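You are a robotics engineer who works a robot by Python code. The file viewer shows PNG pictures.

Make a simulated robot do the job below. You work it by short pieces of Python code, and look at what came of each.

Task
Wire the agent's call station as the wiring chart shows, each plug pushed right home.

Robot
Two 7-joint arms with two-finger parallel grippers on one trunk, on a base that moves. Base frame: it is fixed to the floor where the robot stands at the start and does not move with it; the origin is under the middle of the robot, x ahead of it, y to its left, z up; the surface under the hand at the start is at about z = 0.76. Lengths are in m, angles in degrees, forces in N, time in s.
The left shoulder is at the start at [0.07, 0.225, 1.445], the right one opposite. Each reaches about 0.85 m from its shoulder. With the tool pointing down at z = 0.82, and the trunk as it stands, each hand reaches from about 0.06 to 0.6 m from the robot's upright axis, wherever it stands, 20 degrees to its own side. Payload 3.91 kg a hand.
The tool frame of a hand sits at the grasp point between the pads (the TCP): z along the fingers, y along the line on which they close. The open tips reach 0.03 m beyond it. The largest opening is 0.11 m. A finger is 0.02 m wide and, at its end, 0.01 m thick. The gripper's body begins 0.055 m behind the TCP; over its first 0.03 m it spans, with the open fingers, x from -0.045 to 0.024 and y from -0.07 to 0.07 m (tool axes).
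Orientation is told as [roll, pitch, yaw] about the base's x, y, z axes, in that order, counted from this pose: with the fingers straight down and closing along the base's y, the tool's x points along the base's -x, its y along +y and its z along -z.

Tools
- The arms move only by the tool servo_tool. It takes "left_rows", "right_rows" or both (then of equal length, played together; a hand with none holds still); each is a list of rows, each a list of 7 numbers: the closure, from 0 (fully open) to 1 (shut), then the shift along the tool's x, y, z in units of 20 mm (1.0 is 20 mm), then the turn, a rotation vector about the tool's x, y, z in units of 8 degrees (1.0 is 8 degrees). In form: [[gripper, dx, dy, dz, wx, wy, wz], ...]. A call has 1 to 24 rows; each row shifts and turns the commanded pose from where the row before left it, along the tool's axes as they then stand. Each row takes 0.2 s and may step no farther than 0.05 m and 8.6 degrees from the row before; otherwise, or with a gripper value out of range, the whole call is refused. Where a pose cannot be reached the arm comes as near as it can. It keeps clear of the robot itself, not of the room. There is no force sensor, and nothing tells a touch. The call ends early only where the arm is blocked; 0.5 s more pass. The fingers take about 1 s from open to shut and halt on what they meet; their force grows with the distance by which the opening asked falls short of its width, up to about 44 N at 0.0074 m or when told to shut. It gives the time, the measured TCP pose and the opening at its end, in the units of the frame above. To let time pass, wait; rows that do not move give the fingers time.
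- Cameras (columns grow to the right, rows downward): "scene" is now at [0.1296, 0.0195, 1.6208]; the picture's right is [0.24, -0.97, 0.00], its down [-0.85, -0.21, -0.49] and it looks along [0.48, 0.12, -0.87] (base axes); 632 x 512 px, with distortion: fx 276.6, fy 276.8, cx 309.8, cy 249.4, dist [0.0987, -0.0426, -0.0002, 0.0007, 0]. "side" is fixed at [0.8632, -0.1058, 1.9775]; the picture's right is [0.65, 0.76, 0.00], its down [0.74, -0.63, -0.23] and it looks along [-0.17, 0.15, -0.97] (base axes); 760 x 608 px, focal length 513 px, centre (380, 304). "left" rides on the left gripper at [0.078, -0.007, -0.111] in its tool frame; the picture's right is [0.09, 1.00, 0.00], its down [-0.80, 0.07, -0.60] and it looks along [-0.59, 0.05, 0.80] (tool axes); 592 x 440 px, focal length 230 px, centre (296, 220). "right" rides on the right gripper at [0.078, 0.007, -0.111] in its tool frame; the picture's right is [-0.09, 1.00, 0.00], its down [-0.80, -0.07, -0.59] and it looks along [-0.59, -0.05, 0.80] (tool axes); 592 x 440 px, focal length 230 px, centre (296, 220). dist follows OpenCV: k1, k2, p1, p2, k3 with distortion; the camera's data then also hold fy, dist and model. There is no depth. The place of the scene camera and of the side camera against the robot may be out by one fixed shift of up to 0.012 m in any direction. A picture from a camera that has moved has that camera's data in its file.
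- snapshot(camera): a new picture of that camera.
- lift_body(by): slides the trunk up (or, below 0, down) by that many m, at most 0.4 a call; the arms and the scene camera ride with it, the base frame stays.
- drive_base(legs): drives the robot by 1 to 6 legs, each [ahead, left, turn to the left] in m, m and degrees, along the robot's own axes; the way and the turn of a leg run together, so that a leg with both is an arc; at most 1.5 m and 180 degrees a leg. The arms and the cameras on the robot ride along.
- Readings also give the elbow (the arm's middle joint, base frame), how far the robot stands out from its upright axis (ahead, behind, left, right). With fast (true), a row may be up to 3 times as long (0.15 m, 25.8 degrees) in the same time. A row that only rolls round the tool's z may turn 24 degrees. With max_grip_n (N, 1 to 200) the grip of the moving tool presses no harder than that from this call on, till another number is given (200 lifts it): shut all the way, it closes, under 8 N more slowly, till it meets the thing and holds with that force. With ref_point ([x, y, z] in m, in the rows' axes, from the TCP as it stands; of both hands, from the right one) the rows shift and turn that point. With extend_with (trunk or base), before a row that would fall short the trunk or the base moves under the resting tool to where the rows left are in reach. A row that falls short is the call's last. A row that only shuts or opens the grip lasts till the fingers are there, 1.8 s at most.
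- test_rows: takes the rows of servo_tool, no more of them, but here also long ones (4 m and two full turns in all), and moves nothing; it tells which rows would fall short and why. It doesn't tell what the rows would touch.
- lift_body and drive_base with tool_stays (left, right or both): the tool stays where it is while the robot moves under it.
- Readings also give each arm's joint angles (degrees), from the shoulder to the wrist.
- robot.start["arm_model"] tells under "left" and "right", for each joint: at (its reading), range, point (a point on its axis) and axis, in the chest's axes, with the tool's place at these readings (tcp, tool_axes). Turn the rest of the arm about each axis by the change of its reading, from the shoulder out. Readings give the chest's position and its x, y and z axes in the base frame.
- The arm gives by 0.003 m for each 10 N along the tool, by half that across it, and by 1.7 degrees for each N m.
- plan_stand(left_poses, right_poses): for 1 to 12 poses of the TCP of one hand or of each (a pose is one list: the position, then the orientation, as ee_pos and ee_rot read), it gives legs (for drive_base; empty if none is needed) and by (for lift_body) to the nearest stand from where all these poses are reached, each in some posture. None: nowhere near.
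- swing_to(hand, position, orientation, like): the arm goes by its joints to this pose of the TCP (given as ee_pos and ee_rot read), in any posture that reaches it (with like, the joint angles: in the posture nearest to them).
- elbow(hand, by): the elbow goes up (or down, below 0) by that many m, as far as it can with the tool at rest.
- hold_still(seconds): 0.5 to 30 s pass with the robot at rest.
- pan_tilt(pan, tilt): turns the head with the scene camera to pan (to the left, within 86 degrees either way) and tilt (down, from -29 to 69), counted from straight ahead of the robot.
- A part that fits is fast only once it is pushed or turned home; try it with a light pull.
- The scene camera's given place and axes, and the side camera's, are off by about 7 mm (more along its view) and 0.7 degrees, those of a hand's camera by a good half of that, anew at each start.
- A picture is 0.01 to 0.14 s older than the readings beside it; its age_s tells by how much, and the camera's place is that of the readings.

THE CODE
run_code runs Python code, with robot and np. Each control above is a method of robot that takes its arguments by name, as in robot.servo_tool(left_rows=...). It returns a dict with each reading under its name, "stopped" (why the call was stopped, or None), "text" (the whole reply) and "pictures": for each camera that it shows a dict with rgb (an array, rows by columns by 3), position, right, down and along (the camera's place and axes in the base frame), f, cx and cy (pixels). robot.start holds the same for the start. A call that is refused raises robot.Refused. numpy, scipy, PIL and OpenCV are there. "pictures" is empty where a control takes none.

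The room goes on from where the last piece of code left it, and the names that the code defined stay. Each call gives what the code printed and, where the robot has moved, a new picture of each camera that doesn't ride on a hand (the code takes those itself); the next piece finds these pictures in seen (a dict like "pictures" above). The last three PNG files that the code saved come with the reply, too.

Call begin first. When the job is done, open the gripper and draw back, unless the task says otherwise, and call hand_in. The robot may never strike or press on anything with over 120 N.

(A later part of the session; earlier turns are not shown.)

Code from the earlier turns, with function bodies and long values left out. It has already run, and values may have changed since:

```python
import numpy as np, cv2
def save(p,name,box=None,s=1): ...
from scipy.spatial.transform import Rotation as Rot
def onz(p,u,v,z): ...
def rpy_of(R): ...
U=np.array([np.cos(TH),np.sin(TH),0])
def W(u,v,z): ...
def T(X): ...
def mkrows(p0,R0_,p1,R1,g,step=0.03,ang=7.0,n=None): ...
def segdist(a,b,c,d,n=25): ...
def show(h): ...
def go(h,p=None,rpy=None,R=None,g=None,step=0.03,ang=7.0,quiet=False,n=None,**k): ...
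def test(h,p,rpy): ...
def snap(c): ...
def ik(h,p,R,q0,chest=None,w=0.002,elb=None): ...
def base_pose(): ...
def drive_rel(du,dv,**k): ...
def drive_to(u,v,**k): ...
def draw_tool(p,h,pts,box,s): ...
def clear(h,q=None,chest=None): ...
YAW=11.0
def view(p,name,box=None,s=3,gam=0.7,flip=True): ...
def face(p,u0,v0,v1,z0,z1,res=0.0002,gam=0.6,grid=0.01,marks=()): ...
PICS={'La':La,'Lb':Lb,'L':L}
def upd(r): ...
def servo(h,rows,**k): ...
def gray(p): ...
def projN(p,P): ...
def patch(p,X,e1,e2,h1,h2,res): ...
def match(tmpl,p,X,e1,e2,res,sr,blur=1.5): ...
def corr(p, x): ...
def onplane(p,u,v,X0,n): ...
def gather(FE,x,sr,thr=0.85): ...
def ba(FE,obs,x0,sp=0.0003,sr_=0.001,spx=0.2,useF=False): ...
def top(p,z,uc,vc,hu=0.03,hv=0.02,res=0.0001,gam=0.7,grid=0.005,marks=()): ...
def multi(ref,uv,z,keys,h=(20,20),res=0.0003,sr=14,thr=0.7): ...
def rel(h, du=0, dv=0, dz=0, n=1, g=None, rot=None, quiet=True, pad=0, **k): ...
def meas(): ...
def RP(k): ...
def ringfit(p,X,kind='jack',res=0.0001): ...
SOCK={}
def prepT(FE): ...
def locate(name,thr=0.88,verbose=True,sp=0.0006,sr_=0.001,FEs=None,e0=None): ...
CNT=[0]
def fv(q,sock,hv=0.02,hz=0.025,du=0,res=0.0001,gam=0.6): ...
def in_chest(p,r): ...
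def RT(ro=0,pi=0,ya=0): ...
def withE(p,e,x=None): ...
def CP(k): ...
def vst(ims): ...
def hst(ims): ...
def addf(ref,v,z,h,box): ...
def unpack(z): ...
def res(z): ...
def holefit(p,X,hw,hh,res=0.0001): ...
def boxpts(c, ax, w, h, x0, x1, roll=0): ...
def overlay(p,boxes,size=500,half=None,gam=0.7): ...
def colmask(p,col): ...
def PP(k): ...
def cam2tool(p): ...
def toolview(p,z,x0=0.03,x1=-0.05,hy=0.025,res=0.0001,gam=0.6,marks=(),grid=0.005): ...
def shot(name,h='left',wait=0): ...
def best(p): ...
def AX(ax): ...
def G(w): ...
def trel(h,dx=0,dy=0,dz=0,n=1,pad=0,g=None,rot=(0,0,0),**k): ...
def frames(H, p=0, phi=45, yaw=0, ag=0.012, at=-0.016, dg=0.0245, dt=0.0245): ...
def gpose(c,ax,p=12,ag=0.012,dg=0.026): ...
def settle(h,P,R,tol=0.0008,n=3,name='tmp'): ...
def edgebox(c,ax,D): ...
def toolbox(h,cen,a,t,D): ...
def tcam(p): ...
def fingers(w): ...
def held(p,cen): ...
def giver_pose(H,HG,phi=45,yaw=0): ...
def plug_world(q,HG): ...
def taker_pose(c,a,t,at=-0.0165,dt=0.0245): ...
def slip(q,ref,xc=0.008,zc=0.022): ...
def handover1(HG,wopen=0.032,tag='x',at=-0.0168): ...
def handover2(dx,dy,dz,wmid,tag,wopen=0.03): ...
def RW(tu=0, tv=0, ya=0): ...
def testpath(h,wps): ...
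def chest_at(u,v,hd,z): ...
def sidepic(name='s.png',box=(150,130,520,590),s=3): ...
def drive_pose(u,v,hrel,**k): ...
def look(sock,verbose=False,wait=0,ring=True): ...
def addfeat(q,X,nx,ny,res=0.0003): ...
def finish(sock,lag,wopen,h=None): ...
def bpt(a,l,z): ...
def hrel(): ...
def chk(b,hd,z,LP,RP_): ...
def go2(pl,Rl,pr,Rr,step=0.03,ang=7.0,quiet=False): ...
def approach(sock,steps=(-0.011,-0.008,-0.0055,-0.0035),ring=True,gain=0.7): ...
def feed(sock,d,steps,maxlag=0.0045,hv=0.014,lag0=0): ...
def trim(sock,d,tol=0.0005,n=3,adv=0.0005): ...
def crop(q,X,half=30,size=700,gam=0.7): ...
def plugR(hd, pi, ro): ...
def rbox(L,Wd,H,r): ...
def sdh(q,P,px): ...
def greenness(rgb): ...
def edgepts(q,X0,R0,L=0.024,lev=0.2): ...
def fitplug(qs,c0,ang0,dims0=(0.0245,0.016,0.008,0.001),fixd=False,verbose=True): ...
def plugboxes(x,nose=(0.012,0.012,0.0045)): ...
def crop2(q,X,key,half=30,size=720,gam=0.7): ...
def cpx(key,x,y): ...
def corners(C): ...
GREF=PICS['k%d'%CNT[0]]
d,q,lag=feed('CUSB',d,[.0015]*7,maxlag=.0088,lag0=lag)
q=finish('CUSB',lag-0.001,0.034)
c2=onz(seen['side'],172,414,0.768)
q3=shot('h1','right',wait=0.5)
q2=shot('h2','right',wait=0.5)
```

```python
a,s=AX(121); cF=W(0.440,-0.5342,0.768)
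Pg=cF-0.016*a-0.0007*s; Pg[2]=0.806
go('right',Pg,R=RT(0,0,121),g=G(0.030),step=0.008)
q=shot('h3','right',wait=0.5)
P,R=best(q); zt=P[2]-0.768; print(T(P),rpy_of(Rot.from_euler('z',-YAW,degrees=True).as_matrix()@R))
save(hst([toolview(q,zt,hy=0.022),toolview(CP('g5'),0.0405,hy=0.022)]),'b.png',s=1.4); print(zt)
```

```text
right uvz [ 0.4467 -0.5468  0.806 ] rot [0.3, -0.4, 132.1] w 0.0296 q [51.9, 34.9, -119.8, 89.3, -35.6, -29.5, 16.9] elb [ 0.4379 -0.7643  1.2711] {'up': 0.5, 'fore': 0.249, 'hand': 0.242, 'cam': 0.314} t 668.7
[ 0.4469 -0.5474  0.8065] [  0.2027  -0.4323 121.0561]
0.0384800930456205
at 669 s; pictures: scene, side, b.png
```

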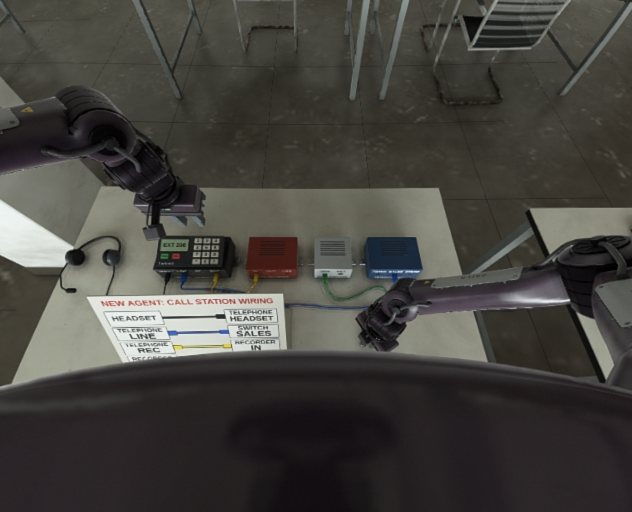

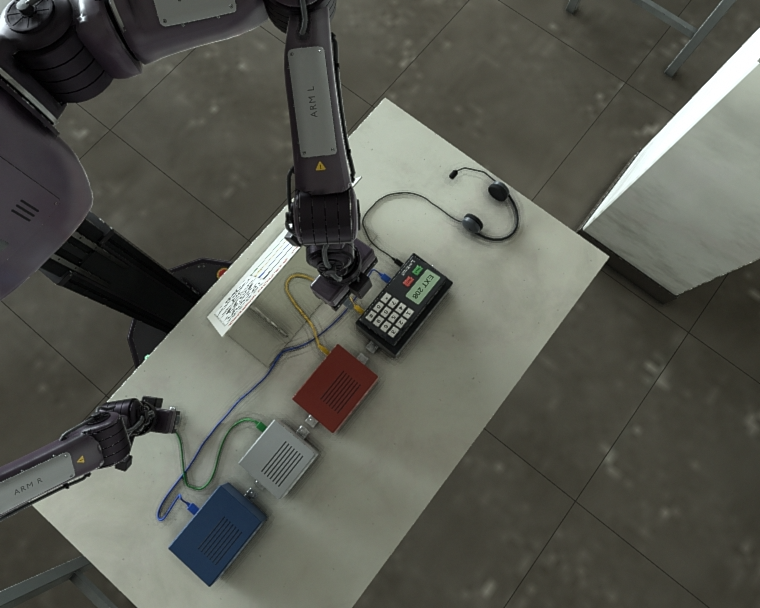

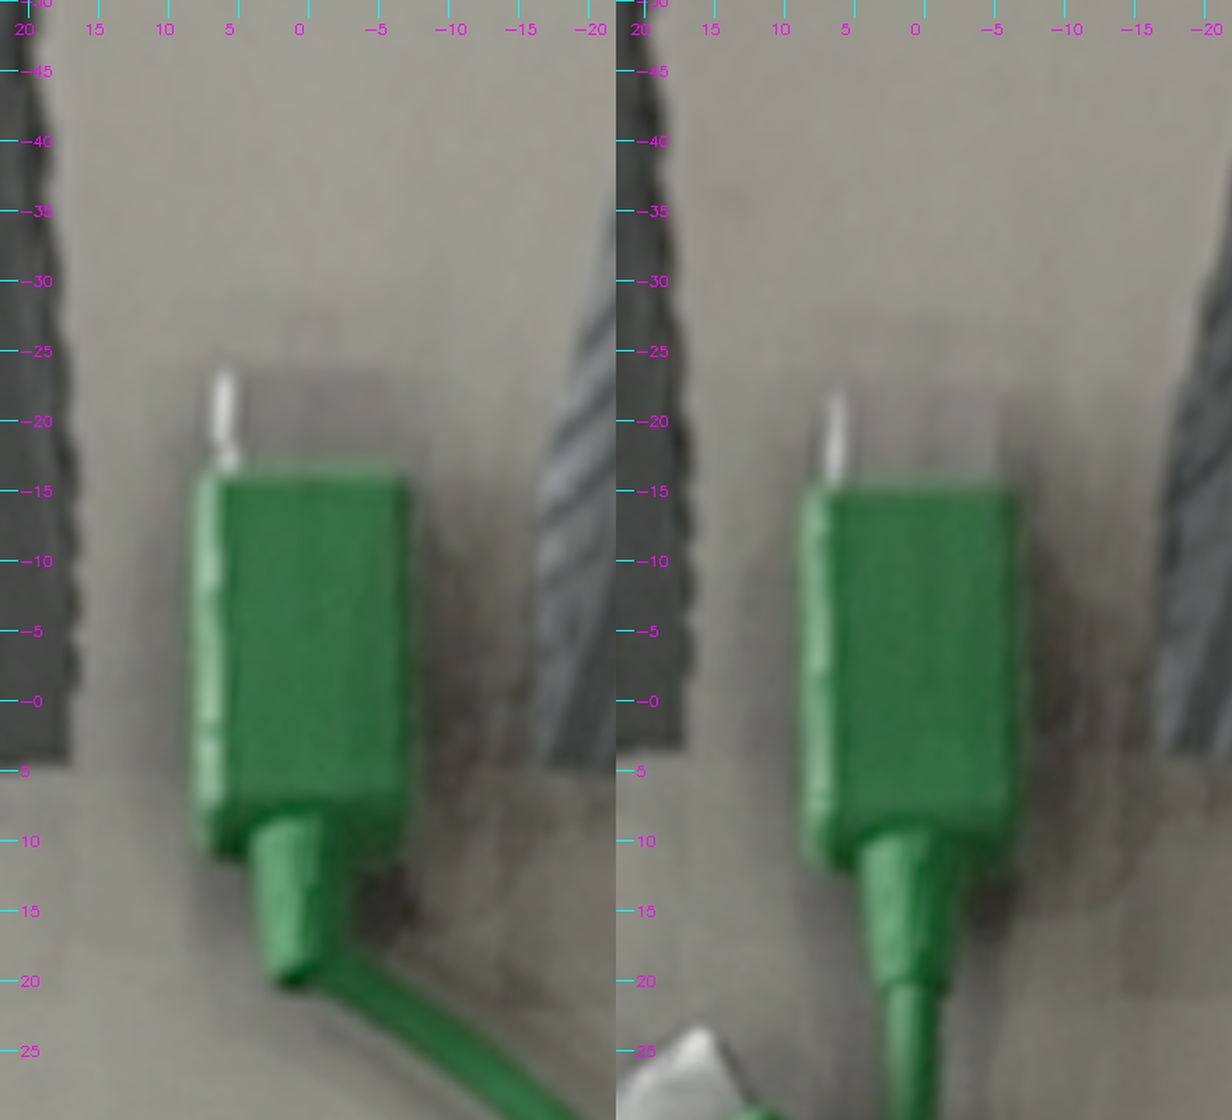

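```python
P,R=best(q); d=T(0.0005*a-0.0004*s)
rel('right',d[0],d[1],0.7918-P[2],n=5,pad=1,rot=T(0.3*s-0.1*a),quiet=False)
q6=shot('h4','right'); P,R=best(q6); print(T(P),rpy_of(Rot.from_euler('z',-YAW,degrees=True).as_matrix()@R))
trel('right',0,0,float(np.clip(P[2]-0.7908,0,0.002)),n=1,g=G(0.021),pad=2)
q7=shot('h5','right'); print(T(best(q7)[0]))
trel('right',g=1.0,pad=2); show('right')
q8=shot('h6','right'); P8,R8=best(q8); print(T(P8),rpy_of(Rot.from_euler('z',-YAW,degrees=True).as_matrix()@R8))
rel('right',0,0,0.025,n=4,pad=1)
q9=shot('h7','right',wait=0.5)
save(hst([toolview(q8,0.0225,hy=0.018),toolview(q9,0.0225,hy=0.018),toolview(CP('g9'),0.0225,hy=0.018)]),'b.png',s=1.4); print(slip(q9,q8))
```

```text
right uvz [ 0.4489 -0.5461  0.7922] rot [-0.2, -0.2, 132.1] w 0.0296 q [50.2, 33.2, -120.1, 86.0, -33.5, -29.1, 15.6] elb [ 0.4324 -0.7559  1.2644] {'up': 0.49, 'fore': 0.246, 'hand': 0.242, 'cam': 0.317} t 670.5
[ 0.4487 -0.5457  0.7919] [ -0.231   -0.2122 120.9497]
[ 0.4477 -0.5458  0.7908]
right uvz [ 0.448  -0.5449  0.7899] rot [-0.1, -0.2, 132.1] w 0.0149 q [50.0, 33.0, -120.1, 85.7, -33.5, -29.0, 15.6] elb [ 0.4327 -0.7544  1.2608] {'up': 0.489, 'fore': 0.246, 'hand': 0.242, 'cam': 0.318} t 672.5
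[ 0.4475 -0.5454  0.7903] [ -0.0838  -0.2212 121.2728]
(array([0.48, 2.8 ]), 0.76)
at 675 s; pictures: scene, side, b.png
```

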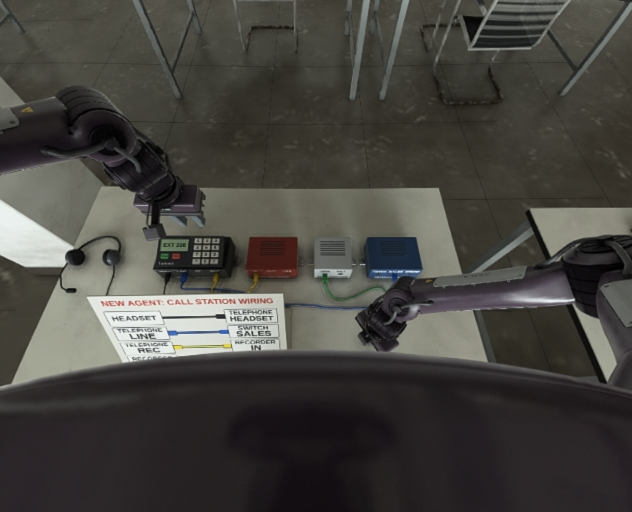

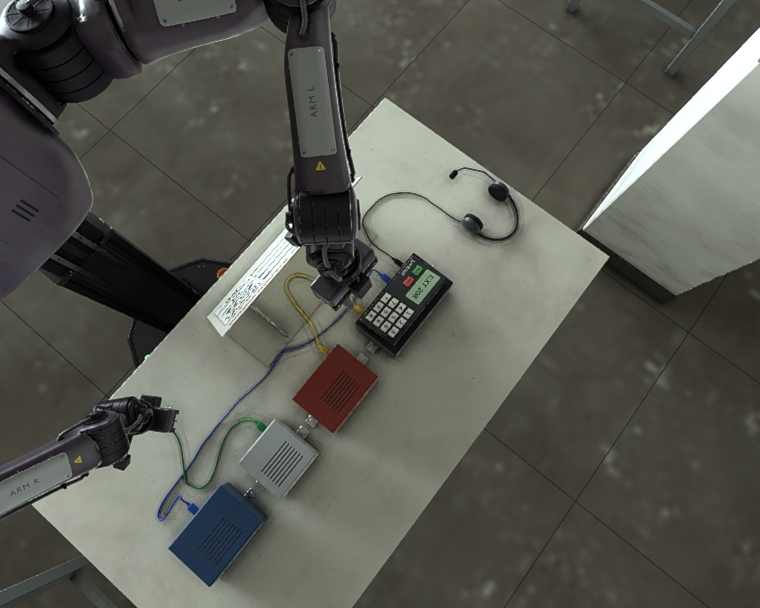

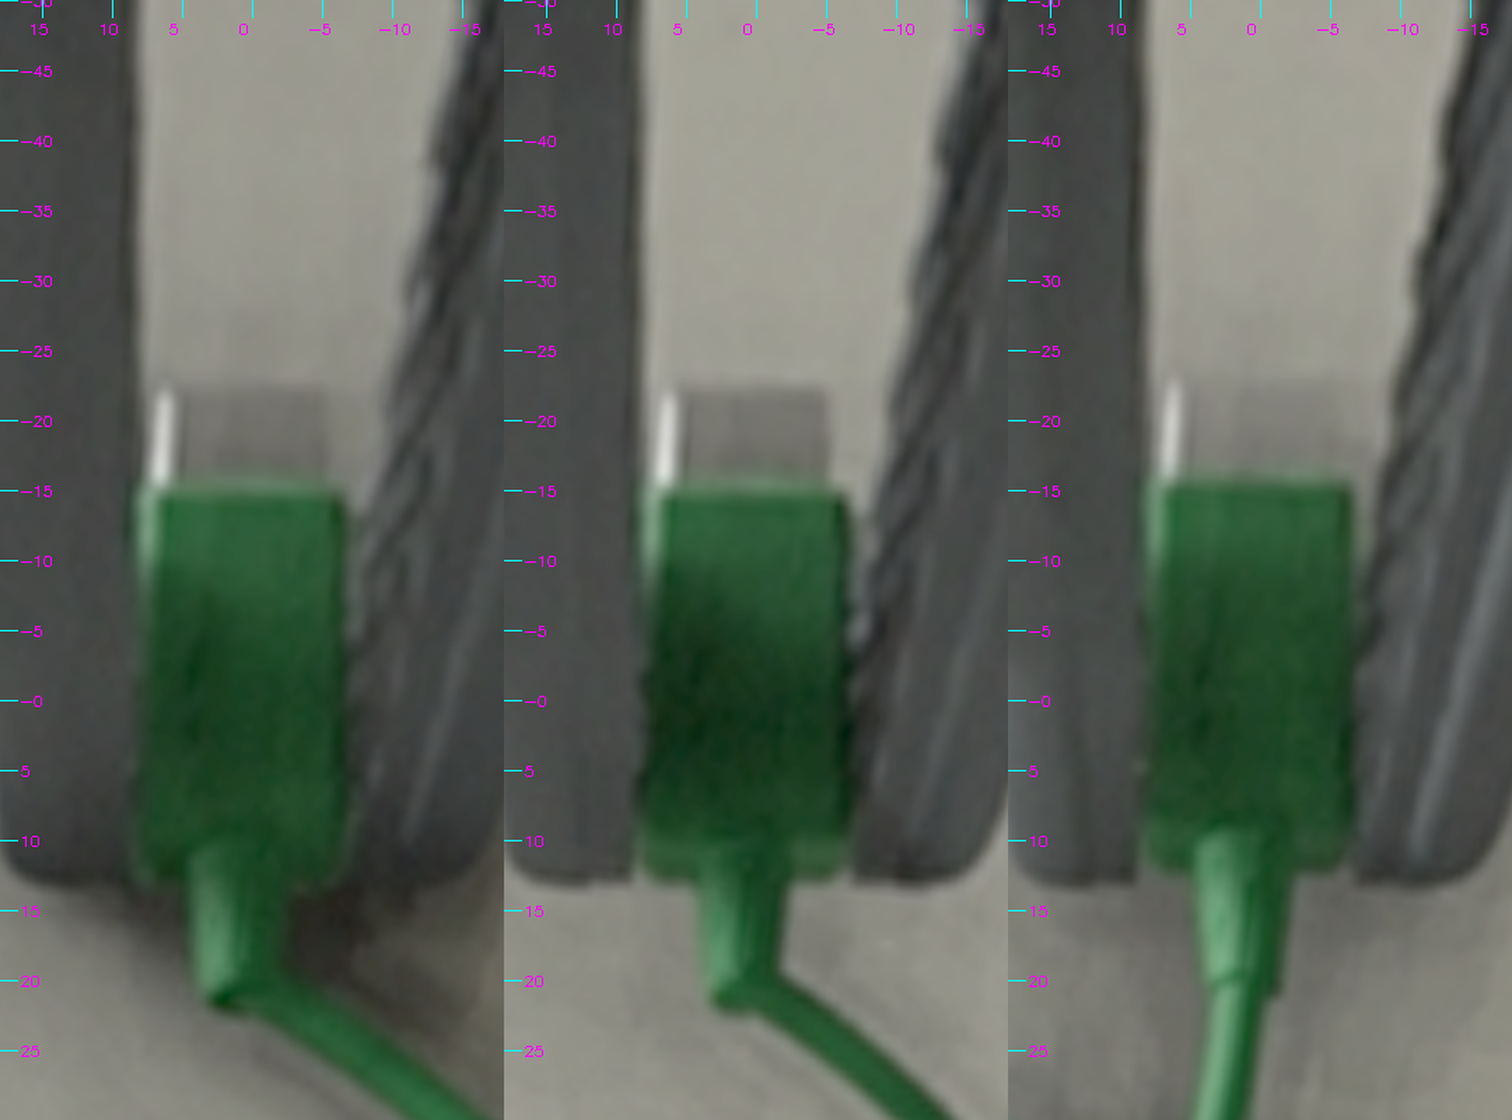

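```python
TIP=np.array([-0.0247,0.0006,0.0271])
go('right',W(0.43,-0.53,0.95),R=RT(0,0,80),step=0.015,ang=6)
p1=snap('side')
go('right',W(0.50,-0.50,0.93),R=RT(0,0,20),step=0.015,ang=6)
p2=snap('side')
go('right',W(0.61,-0.48,0.93),R=RT(0,0,0),step=0.015,ang=6)
drive_pose(0.20,-0.26,0)
show('right');show('left')
save(hst([p1['rgb'][340:560,90:310],p2['rgb'][340:560,90:310]]),'s.png',s=3.5)
```

```text
right uvz [ 0.4298 -0.5304  0.9493] rot [0.0, -0.1, 90.9] w 0.0149 q [55.6, 46.5, -104.0, 118.2, -63.8, -38.8, 75.3] elb [ 0.4185 -0.8112  1.3076] {'up': 0.54, 'fore': 0.283, 'hand': 0.217, 'cam': 0.308} t 677.2
right uvz [ 0.4993 -0.5     0.9306] rot [-0.3, 0.0, 31.1] w 0.0149 q [49.8, 37.6, -91.2, 102.5, -69.1, -36.4, 128.4] elb [ 0.4321 -0.7751  1.2751] {'up': 0.509, 'fore': 0.252, 'hand': 0.182, 'cam': 0.222} t 680.0
right uvz [ 0.61   -0.479   0.9307] rot [0.0, 0.1, 11.1] w 0.0149 q [53.8, 26.0, -84.3, 79.0, -71.6, -29.3, 136.6] elb [ 0.4647 -0.719   1.2735] {'up': 0.464, 'fore': 0.276, 'hand': 0.201, 'cam': 0.156} t 682.4
base uv [ 0.202 -0.258] 0.0
right uvz [ 0.6416 -0.357   0.9304] rot [-0.1, 0.1, 11.2] w 0.0149 q [53.9, 26.0, -84.3, 79.0, -71.7, -29.3, 136.6] elb [ 0.4959 -0.6     1.2749] {'up': 0.367, 'fore': 0.241, 'hand': 0.159, 'cam': 0.068} t 684.6
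left uvz [0.6805 0.014  1.101 ] rot [0.0, -9.9, 11.2] w 0.0297 q [95.6, 58.4, -111.4, 107.1, -66.4, -9.4, 137.3] elb [0.4422 0.2116 1.4476] {'up': 0.431, 'fore': 0.368, 'hand': 0.198, 'cam': 0.193} t 684.6
at 685 s; pictures: scene, side, s.png
```

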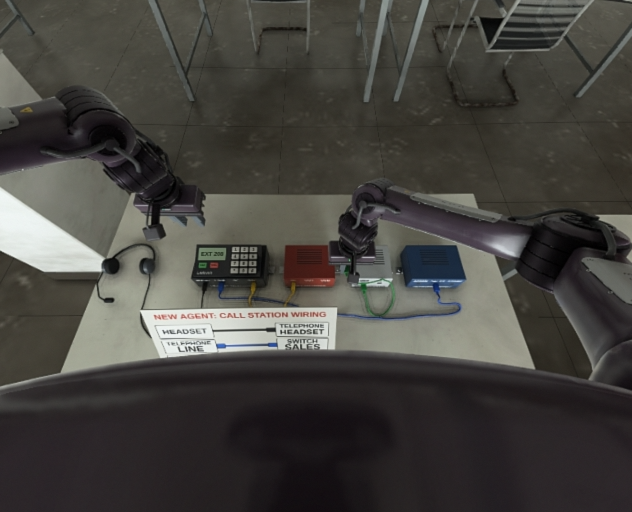

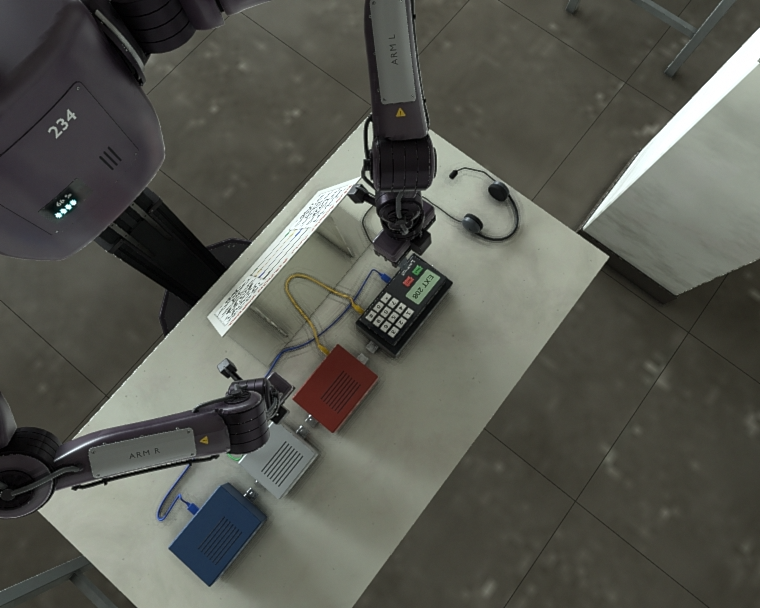

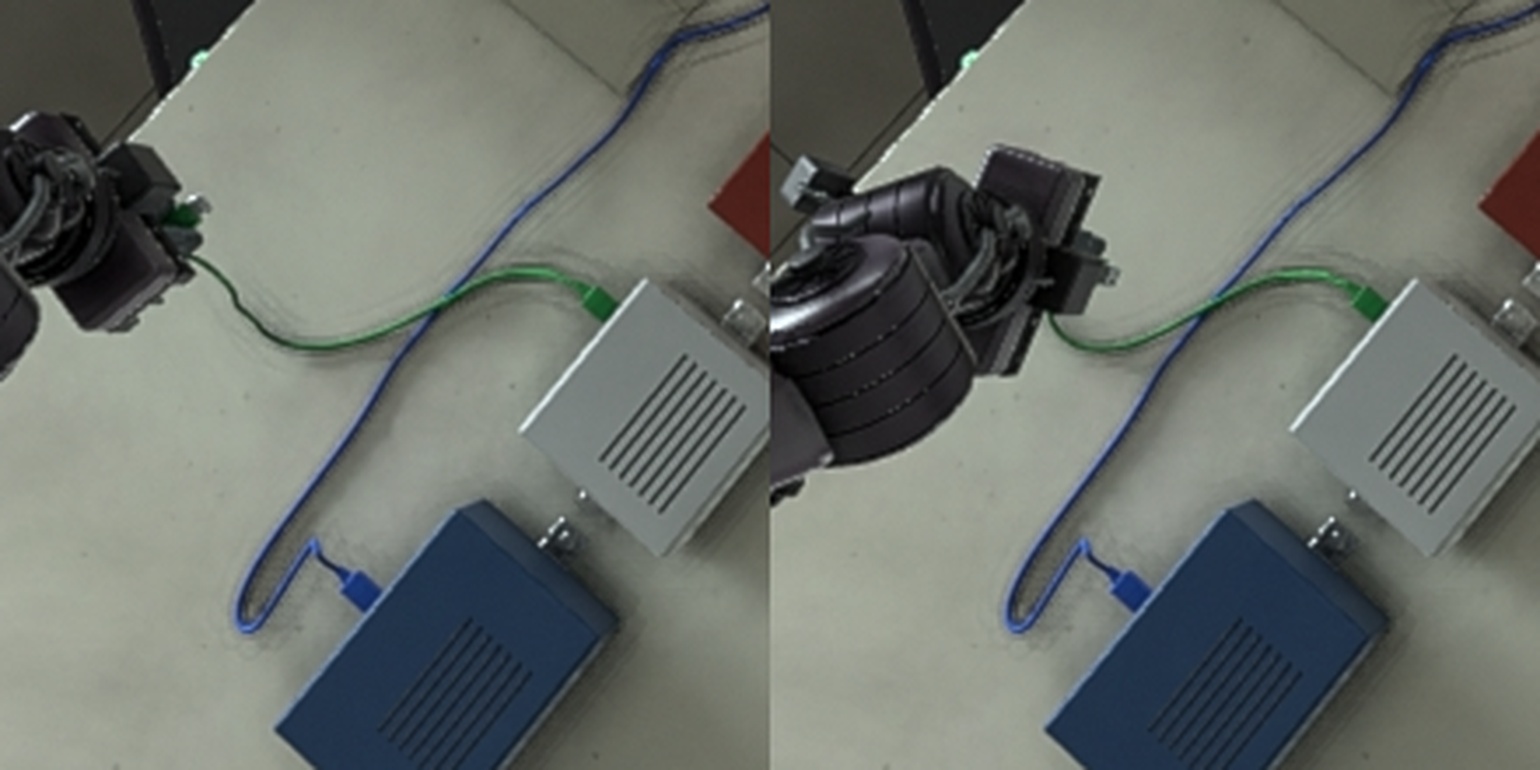

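```python
q0=shot('h8','right'); view(q0,'c.png',s=2)
tgt=SOCK['RUSB']-RT()@TIP; print(T(tgt))
go('right',W(0.630,-0.315,0.888),R=RT(),step=0.012)
go('right',W(0.609,T(tgt)[1],0.868),R=RT(),step=0.01)
go('right',tgt-0.016*U,R=RT(),step=0.008)
d,q=look('RUSB',verbose=True,wait=0.5)
view(q,'a.png',s=2.2)
save(hst([fv(q,'RUSB',hv=0.035,hz=0.03),toolview(q,0.02485,hy=0.018)[100:],toolview(CP('k119'),0.02485,hy=0.018)[100:]]),'b.png',s=1.1)
```

```text
[ 0.6201 -0.3054  0.8219]
right uvz [ 0.6306 -0.3157  0.888 ] rot [0.0, 0.1, 11.1] w 0.0149 q [50.5, 17.6, -86.6, 69.7, -65.9, -31.3, 134.1] elb [ 0.498  -0.556   1.2531] {'up': 0.321, 'fore': 0.196, 'hand': 0.147, 'cam': 0.047} t 686.5
right uvz [ 0.6075 -0.3062  0.8677] rot [0.0, 0.1, 11.1] w 0.0149 q [47.7, 16.5, -88.0, 69.6, -63.0, -33.3, 134.2] elb [ 0.4881 -0.5544  1.2401] {'up': 0.309, 'fore': 0.166, 'hand': 0.127, 'cam': 0.043} t 687.6
right uvz [ 0.6046 -0.3046  0.8223] rot [-0.2, -0.4, 10.4] w 0.0149 q [44.5, 12.6, -90.4, 59.9, -54.7, -31.9, 127.6] elb [ 0.4766 -0.5314  1.228 ] {'up': 0.284, 'fore': 0.134, 'hand': 0.125, 'cam': 0.087} t 689.8
  feats [0, 2, 4, 8, 9, 12, 13, 14, 17] rms 0.07 e mm [-0.06  0.76 -0.35 -0.08 -0.66 -1.03] sd [0.09 0.04 0.08]
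k147 tip-socket mm [-15.02   1.29  -0.59] bias [0. 0.] s 0.00 rpy [-0.24 -0.3  -0.5 ] w 0.0149 ee [ 604.6 -304.6  822.3]
at 690 s; pictures: scene, side, c.png, a.png, b.png
```

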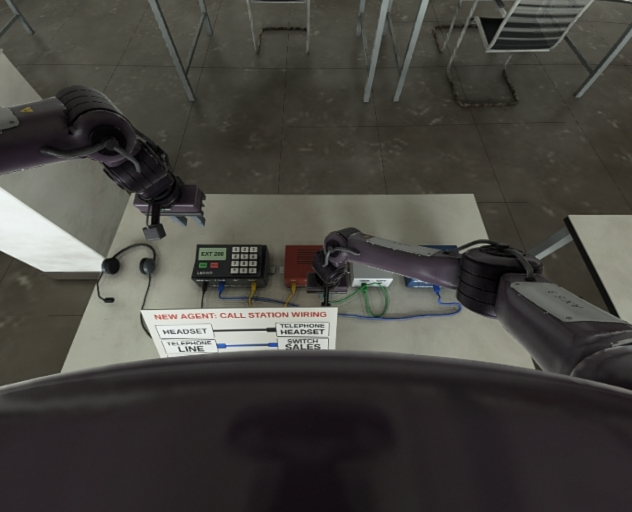

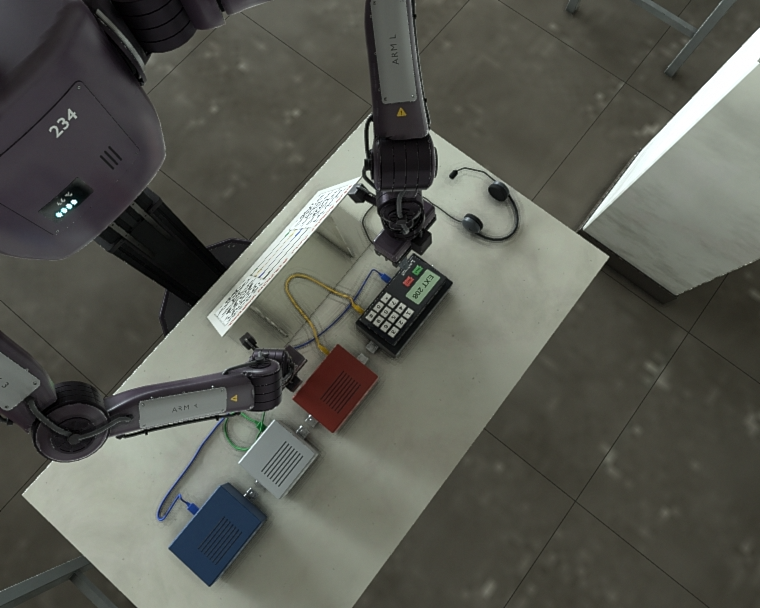

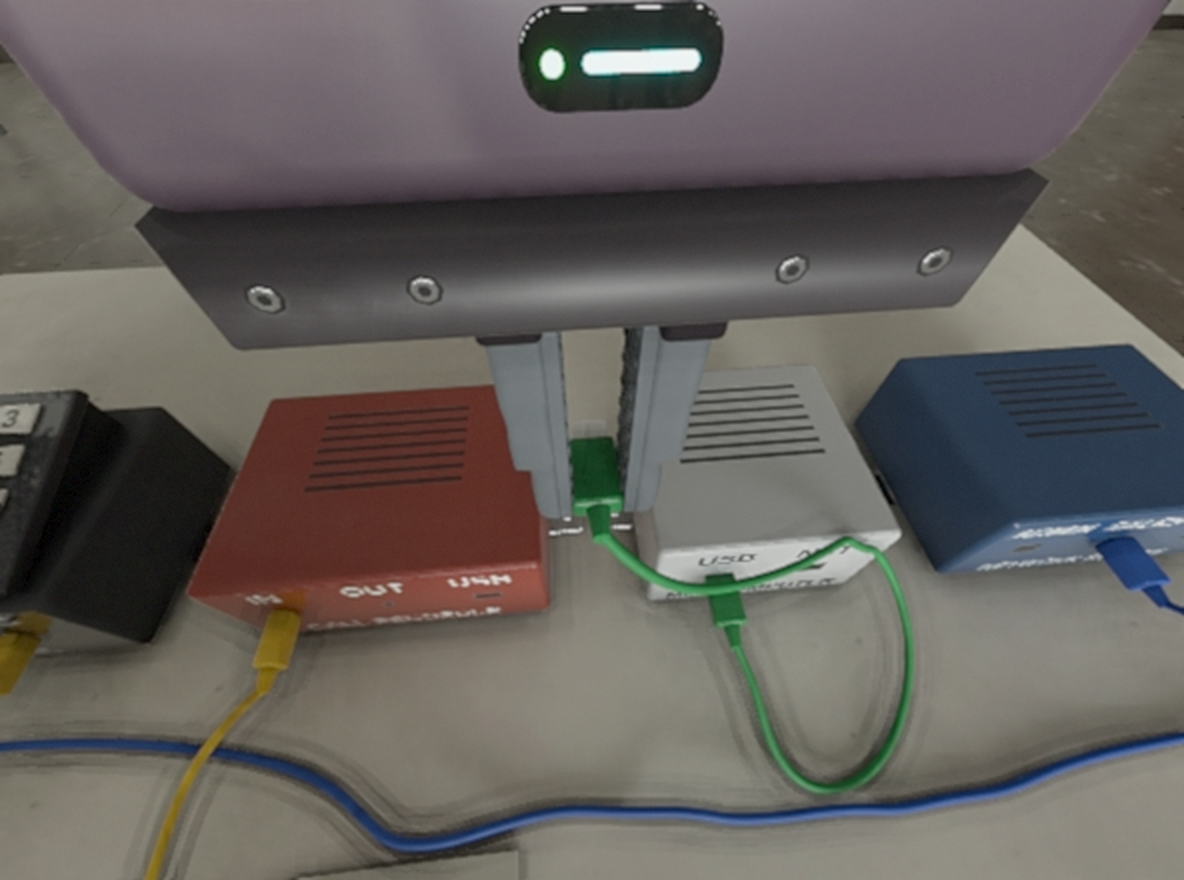

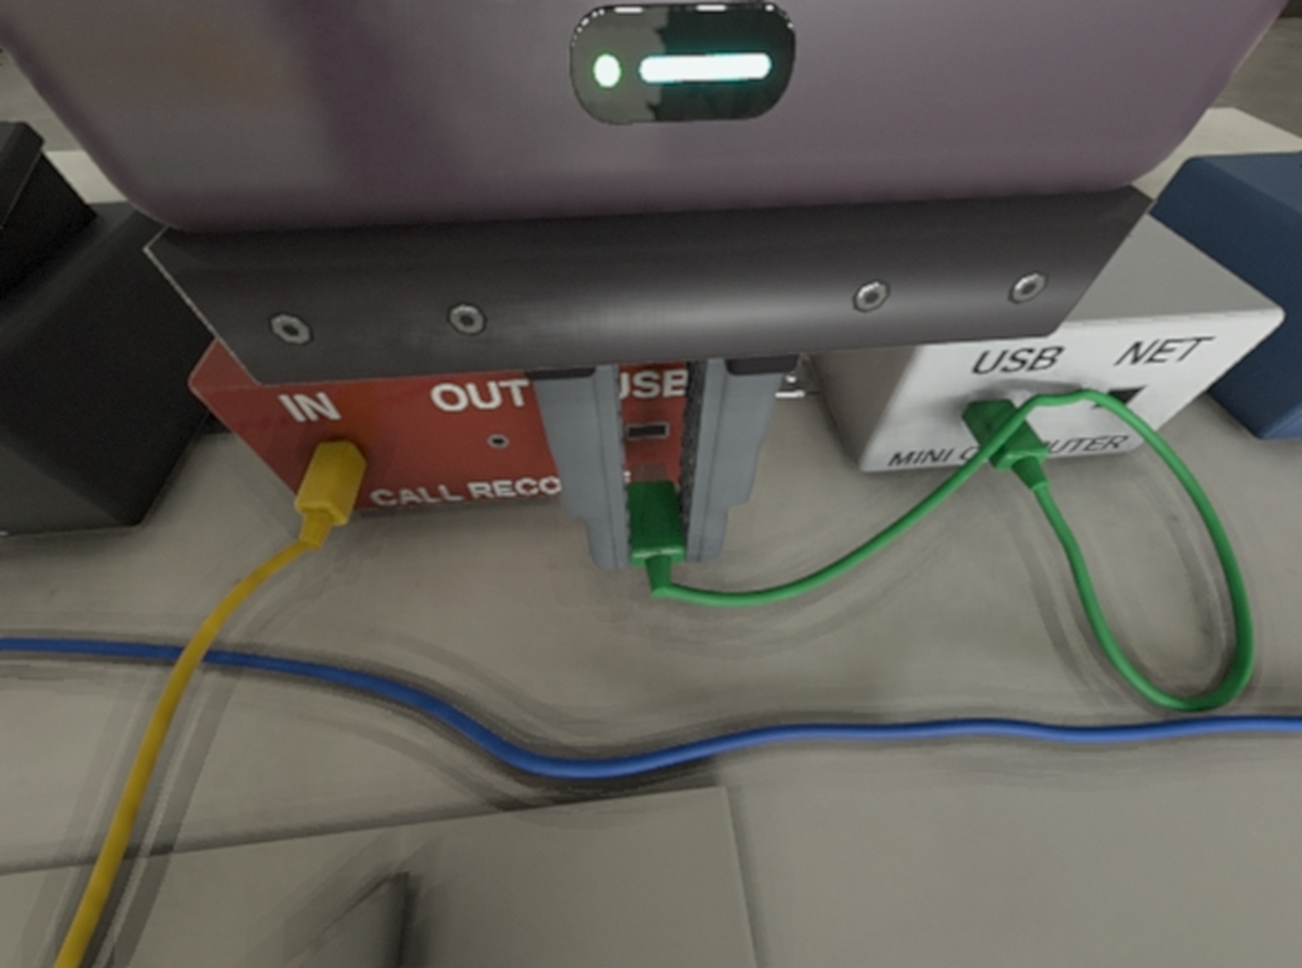

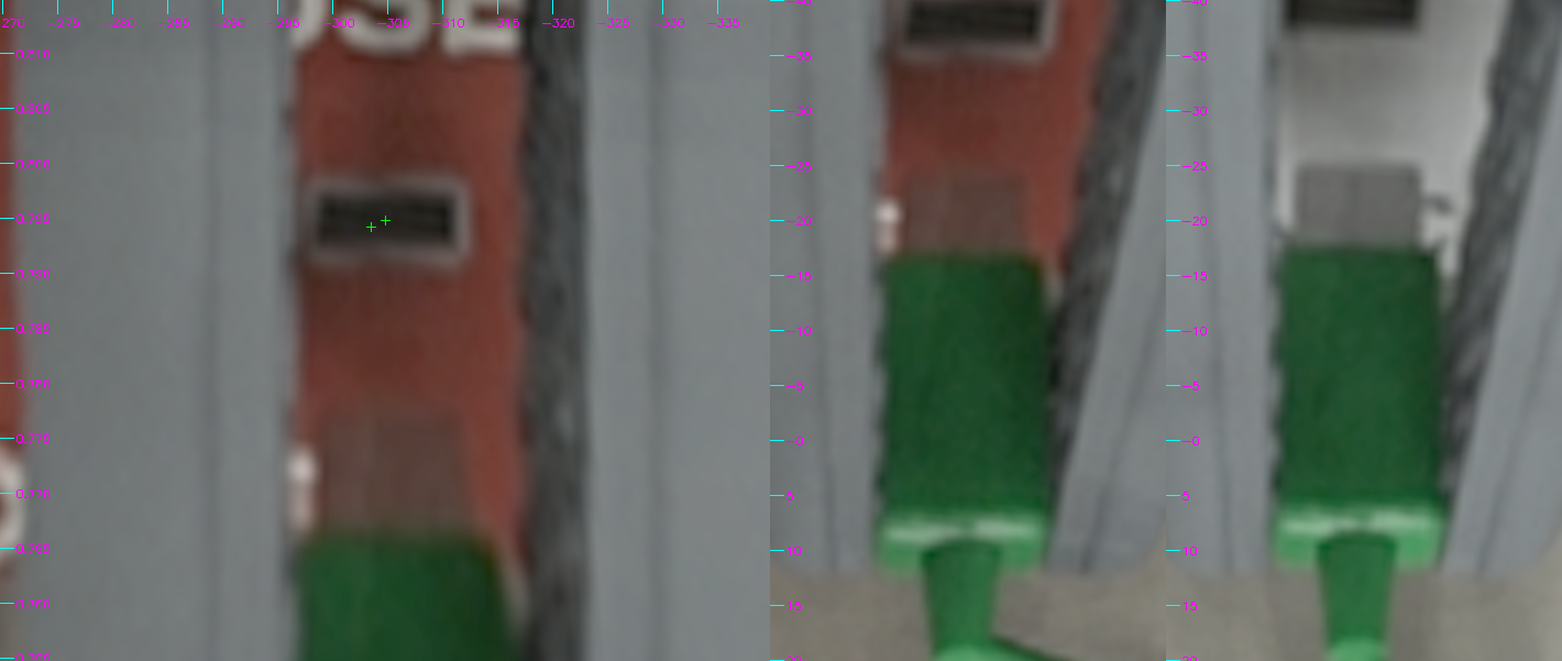

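```python
rel('right',0.002,-0.001,0.0004,n=2,pad=1,rot=(0.2,0.2,0.5))
d,q=approach('RUSB',steps=(-0.009,-0.006,-0.0035),ring=False,gain=0.55)
d=trim('RUSB',d,adv=0.0002,tol=0.0006,n=2)
GREF=PICS['k%d'%CNT[0]]
d,q,lag=feed('RUSB',d,[.0012]*6,maxlag=.0018)
```

```text
k148 tip-socket mm [-12.97   0.63   0.91] bias [0. 0.] s 0.00 rpy [ 0.19 -0.25 -0.02] w 0.0149 ee [ 607.7 -305.2  823.6]
k149 tip-socket mm [-8.42 -0.45 -0.26] bias [0. 0.] s 0.00 rpy [ 0.19 -0.2   0.01] w 0.0149 ee [ 611.8 -305.1  822.9]
k150 tip-socket mm [-6.63  0.63 -0.23] bias [0. 0.] s 0.00 rpy [ 0.18 -0.18  0.  ] w 0.0149 ee [ 612.8 -306.2  820.9]
k151 tip-socket mm [-3.52 -0.18  0.11] bias [0. 0.] s 0.00 rpy [ 0.18 -0.2  -0.01] w 0.0149 ee [ 616.3 -306.1  822.2]
k152 tip-socket mm [-2.39 -0.34  0.36] bias [0. 0.] s 0.00 rpy [ 0.19 -0.23  0.  ] w 0.0149 ee [ 618.  -305.1  822.7]
      lag 0.1 slip (array([-0.01, -0.01]), 1.0)
k153 tip-socket mm [-1.3  -0.32  0.53] bias [0. 0.] s 0.00 rpy [ 0.18 -0.23 -0.  ] w 0.0149 ee [ 617.7 -305.   823.3]
      lag 0.2 slip (array([0.  , 0.01]), 1.0)
k154 tip-socket mm [-0.28 -0.41 -0.21] bias [0. 0.] s 0.00 rpy [0.1  0.22 0.01] w 0.0149 ee [ 621.  -306.2  821.4]
      lag 0.4 slip (array([-0.02,  0.01]), 1.0)
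k155 tip-socket mm [ 1.07 -0.62 -0.34] bias [0. 0.] s 0.00 rpy [0.13 0.23 0.04] w 0.0149 ee [ 619.8 -306.8  822.2]
      lag 0.2 slip (array([-0.01,  0.01]), 1.0)
k156 tip-socket mm [ 1.09 -0.63 -0.35] bias [0. 0.] s 0.00 rpy [0.15 0.23 0.05] w 0.0149 ee [ 619.8 -306.8  822.2]
      lag 1.4 slip (array([-0.01, -0.01]), 1.0)
k157 tip-socket mm [ 1.65 -0.52 -0.31] bias [0. 0.] s 0.00 rpy [0.16 0.26 0.1 ] w 0.0149 ee [ 623.2 -305.2  821.2]
      lag 2.0 slip (array([-0.02, -0.  ]), 1.0)
at 698 s; pictures: scene, side, a.png
```

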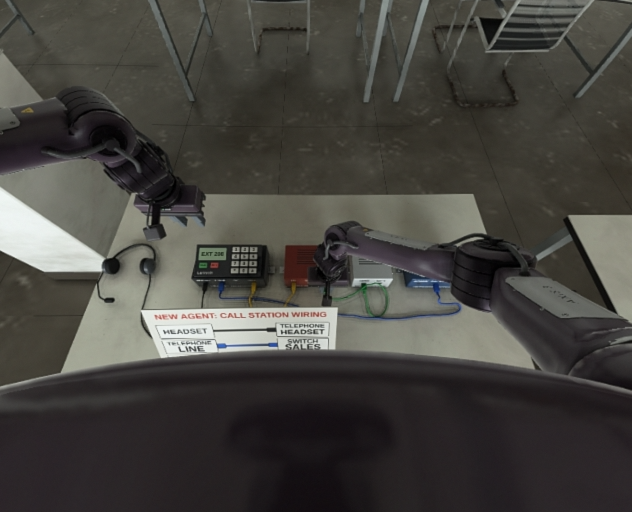

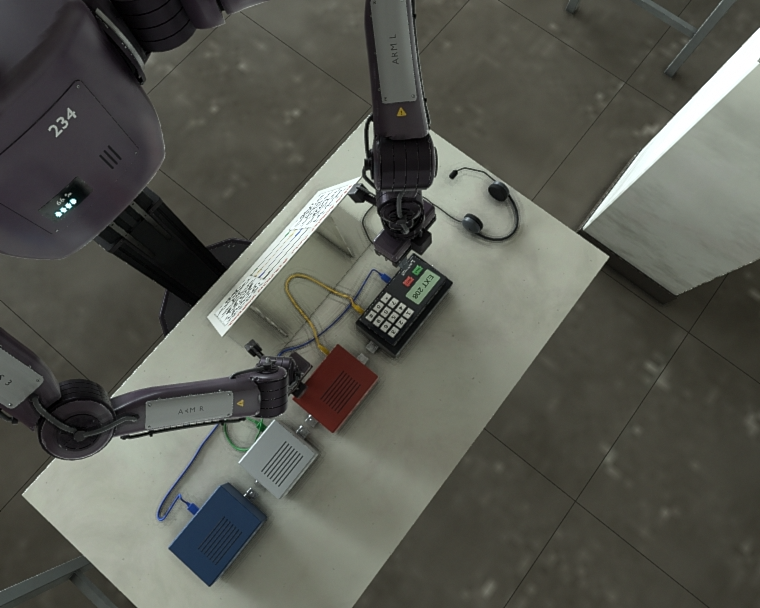

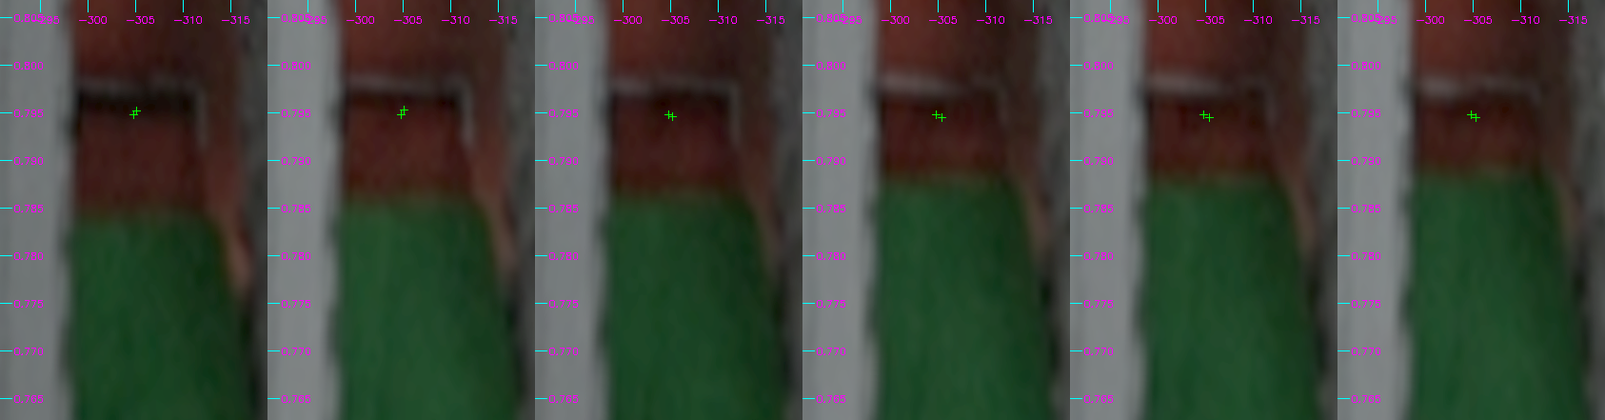

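```python
d0=d; rel('right',0.001,0.0002,0,n=1,pad=1); d,q=look('RUSB',ring=False); lag+=0.001-(d[0]-d0[0])
d,q,lag=feed('RUSB',d,[.0015]*10,maxlag=.0082,lag0=lag)
```

```text
k158 tip-socket mm [ 2.06 -0.42 -0.41] bias [0. 0.] s 0.00 rpy [0.16 0.37 0.14] w 0.0149 ee [ 623.6 -305.1  821.2]
k159 tip-socket mm [ 3.02 -0.18 -0.47] bias [0. 0.] s 0.00 rpy [0.11 0.45 0.13] w 0.0149 ee [ 623.4 -305.9  822.4]
      lag 3.2 slip (array([0.02, 0.  ]), 1.0)
k160 tip-socket mm [ 3.31 -0.17 -0.39] bias [0. 0.] s 0.00 rpy [0.11 0.55 0.16] w 0.0149 ee [ 623.8 -305.8  822.5]
      lag 4.4 slip (array([ 0.01, -0.02]), 1.0)
k161 tip-socket mm [ 3.79 -0.17 -0.45] bias [0. 0.] s 0.00 rpy [0.08 0.65 0.19] w 0.0149 ee [ 623.3 -305.2  821. ]
      lag 5.4 slip (array([-0.01,  0.02]), 1.0)
k162 tip-socket mm [ 4.27 -0.14 -0.35] bias [0. 0.] s 0.00 rpy [0.08 0.74 0.22] w 0.0149 ee [ 625.  -306.1  821.9]
      lag 6.4 slip (array([0.02, 0.02]), 1.0)
k163 tip-socket mm [ 7.14 -0.06 -0.38] bias [0. 0.] s 0.00 rpy [0.08 0.65 0.17] w 0.0149 ee [ 628.9 -305.8  823.2]
      lag 5.0 slip (array([-0.01, -0.02]), 1.0)
k164 tip-socket mm [ 7.93 -0.03 -0.43] bias [0. 0.] s 0.00 rpy [0.08 0.64 0.15] w 0.0149 ee [ 628.7 -305.1  821.7]
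      lag 5.7 slip (array([-0.02,  0.02]), 1.0)
k165 tip-socket mm [ 8.65 -0.04 -0.41] bias [0. 0.] s 0.00 rpy [0.1  0.66 0.17] w 0.0149 ee [ 629.8 -305.3  821.4]
      lag 6.5 slip (array([-0.,  0.]), 1.0)
k166 tip-socket mm [ 8.7  -0.05 -0.4 ] bias [0. 0.] s 0.00 rpy [0.13 0.86 0.24] w 0.0149 ee [ 630.  -305.3  821.4]
      lag 8.0 slip (array([0.02, 0.  ]), 1.0)
k167 tip-socket mm [ 8.72 -0.05 -0.41] bias [0. 0.] s 0.00 rpy [0.14 1.02 0.3 ] w 0.0149 ee [ 630.1 -305.3  821.5]
      lag 9.5 slip (array([0.03, 0.01]), 1.0)
at 705 s; pictures: scene, side, a.png
```

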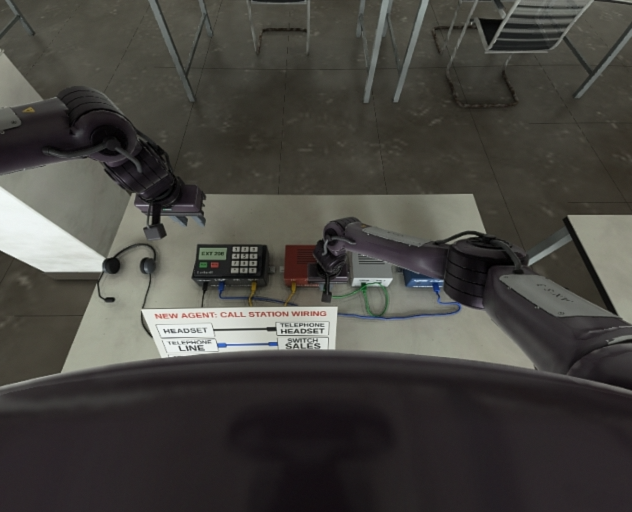

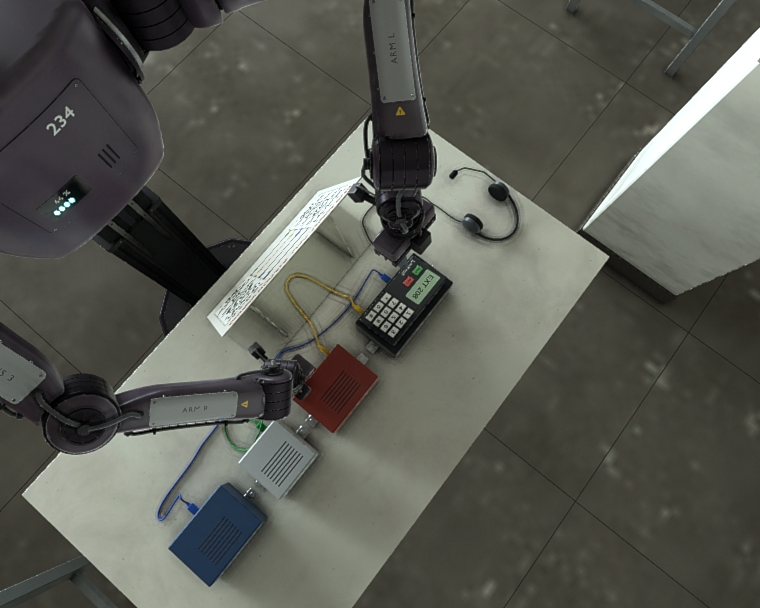

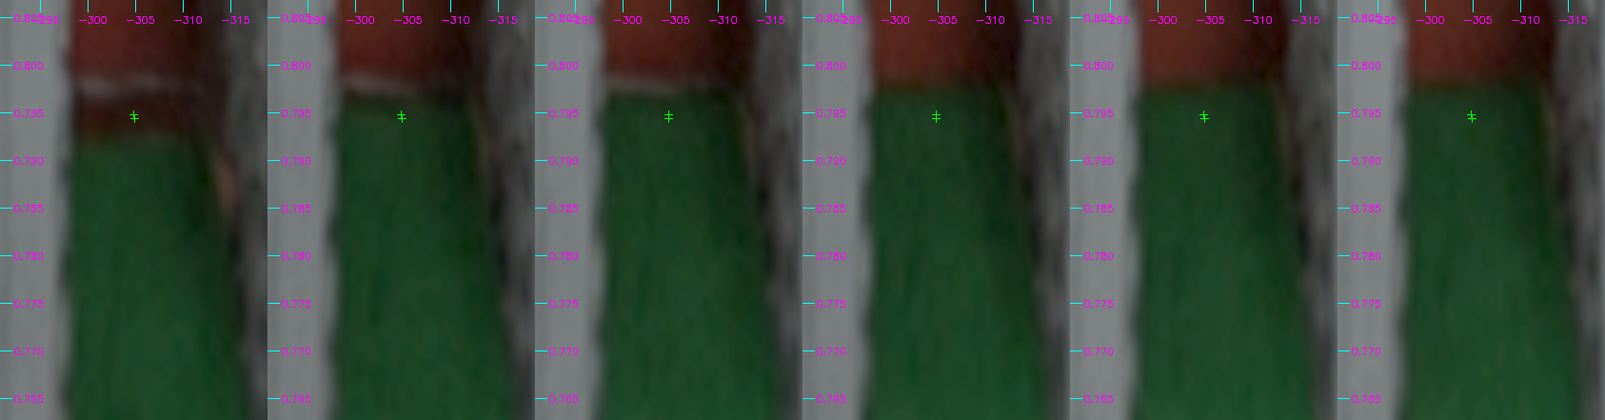

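```python
q=finish('RUSB',lag-0.001,0.028)
view(q,'a.png',s=2.2)
save(top(q,0.7948+0.004,0.632,-0.3048,hu=0.03,hv=0.025),'b.png',s=1.5)
```

```text
k168 tip-socket mm [ 8.79 -0.04 -0.36] bias [0. 0.] s 0.00 rpy [ 0.12  0.13 -0.03] w 0.0149 ee [ 629.7 -305.2  821.2]
k169 tip-socket mm [ 8.78 -0.06 -0.32] bias [0. 0.] s 0.00 rpy [ 0.21 -0.29 -0.07] w 0.0149 ee [ 629.5 -305.2  821.1]
   pull: moved -0.01 (array([-0.02,  0.05]), 1.0)
k170 tip-socket mm [ 8.73 -0.04 -0.33] bias [0. 0.] s 0.00 rpy [0.23 0.05 0.05] w 0.0149 ee [ 629.6 -305.2  821.2]
right uvz [ 0.6133 -0.3063  0.8478] rot [0.3, 0.2, 11.1] w 0.0278 q [46.6, 14.7, -88.6, 64.1, -59.1, -31.8, 129.7] elb [ 0.4863 -0.5439  1.2357] {'up': 0.298, 'fore': 0.156, 'hand': 0.133, 'cam': 0.066} t 710.8
  feats [0, 3, 8, 14] rms 0.05 e mm [-0.22 -0.35 -0.21 -0.03  0.29 -0.54] sd [0.08 0.07 0.11]
at 711 s; pictures: scene, side, a.png, b.png
```

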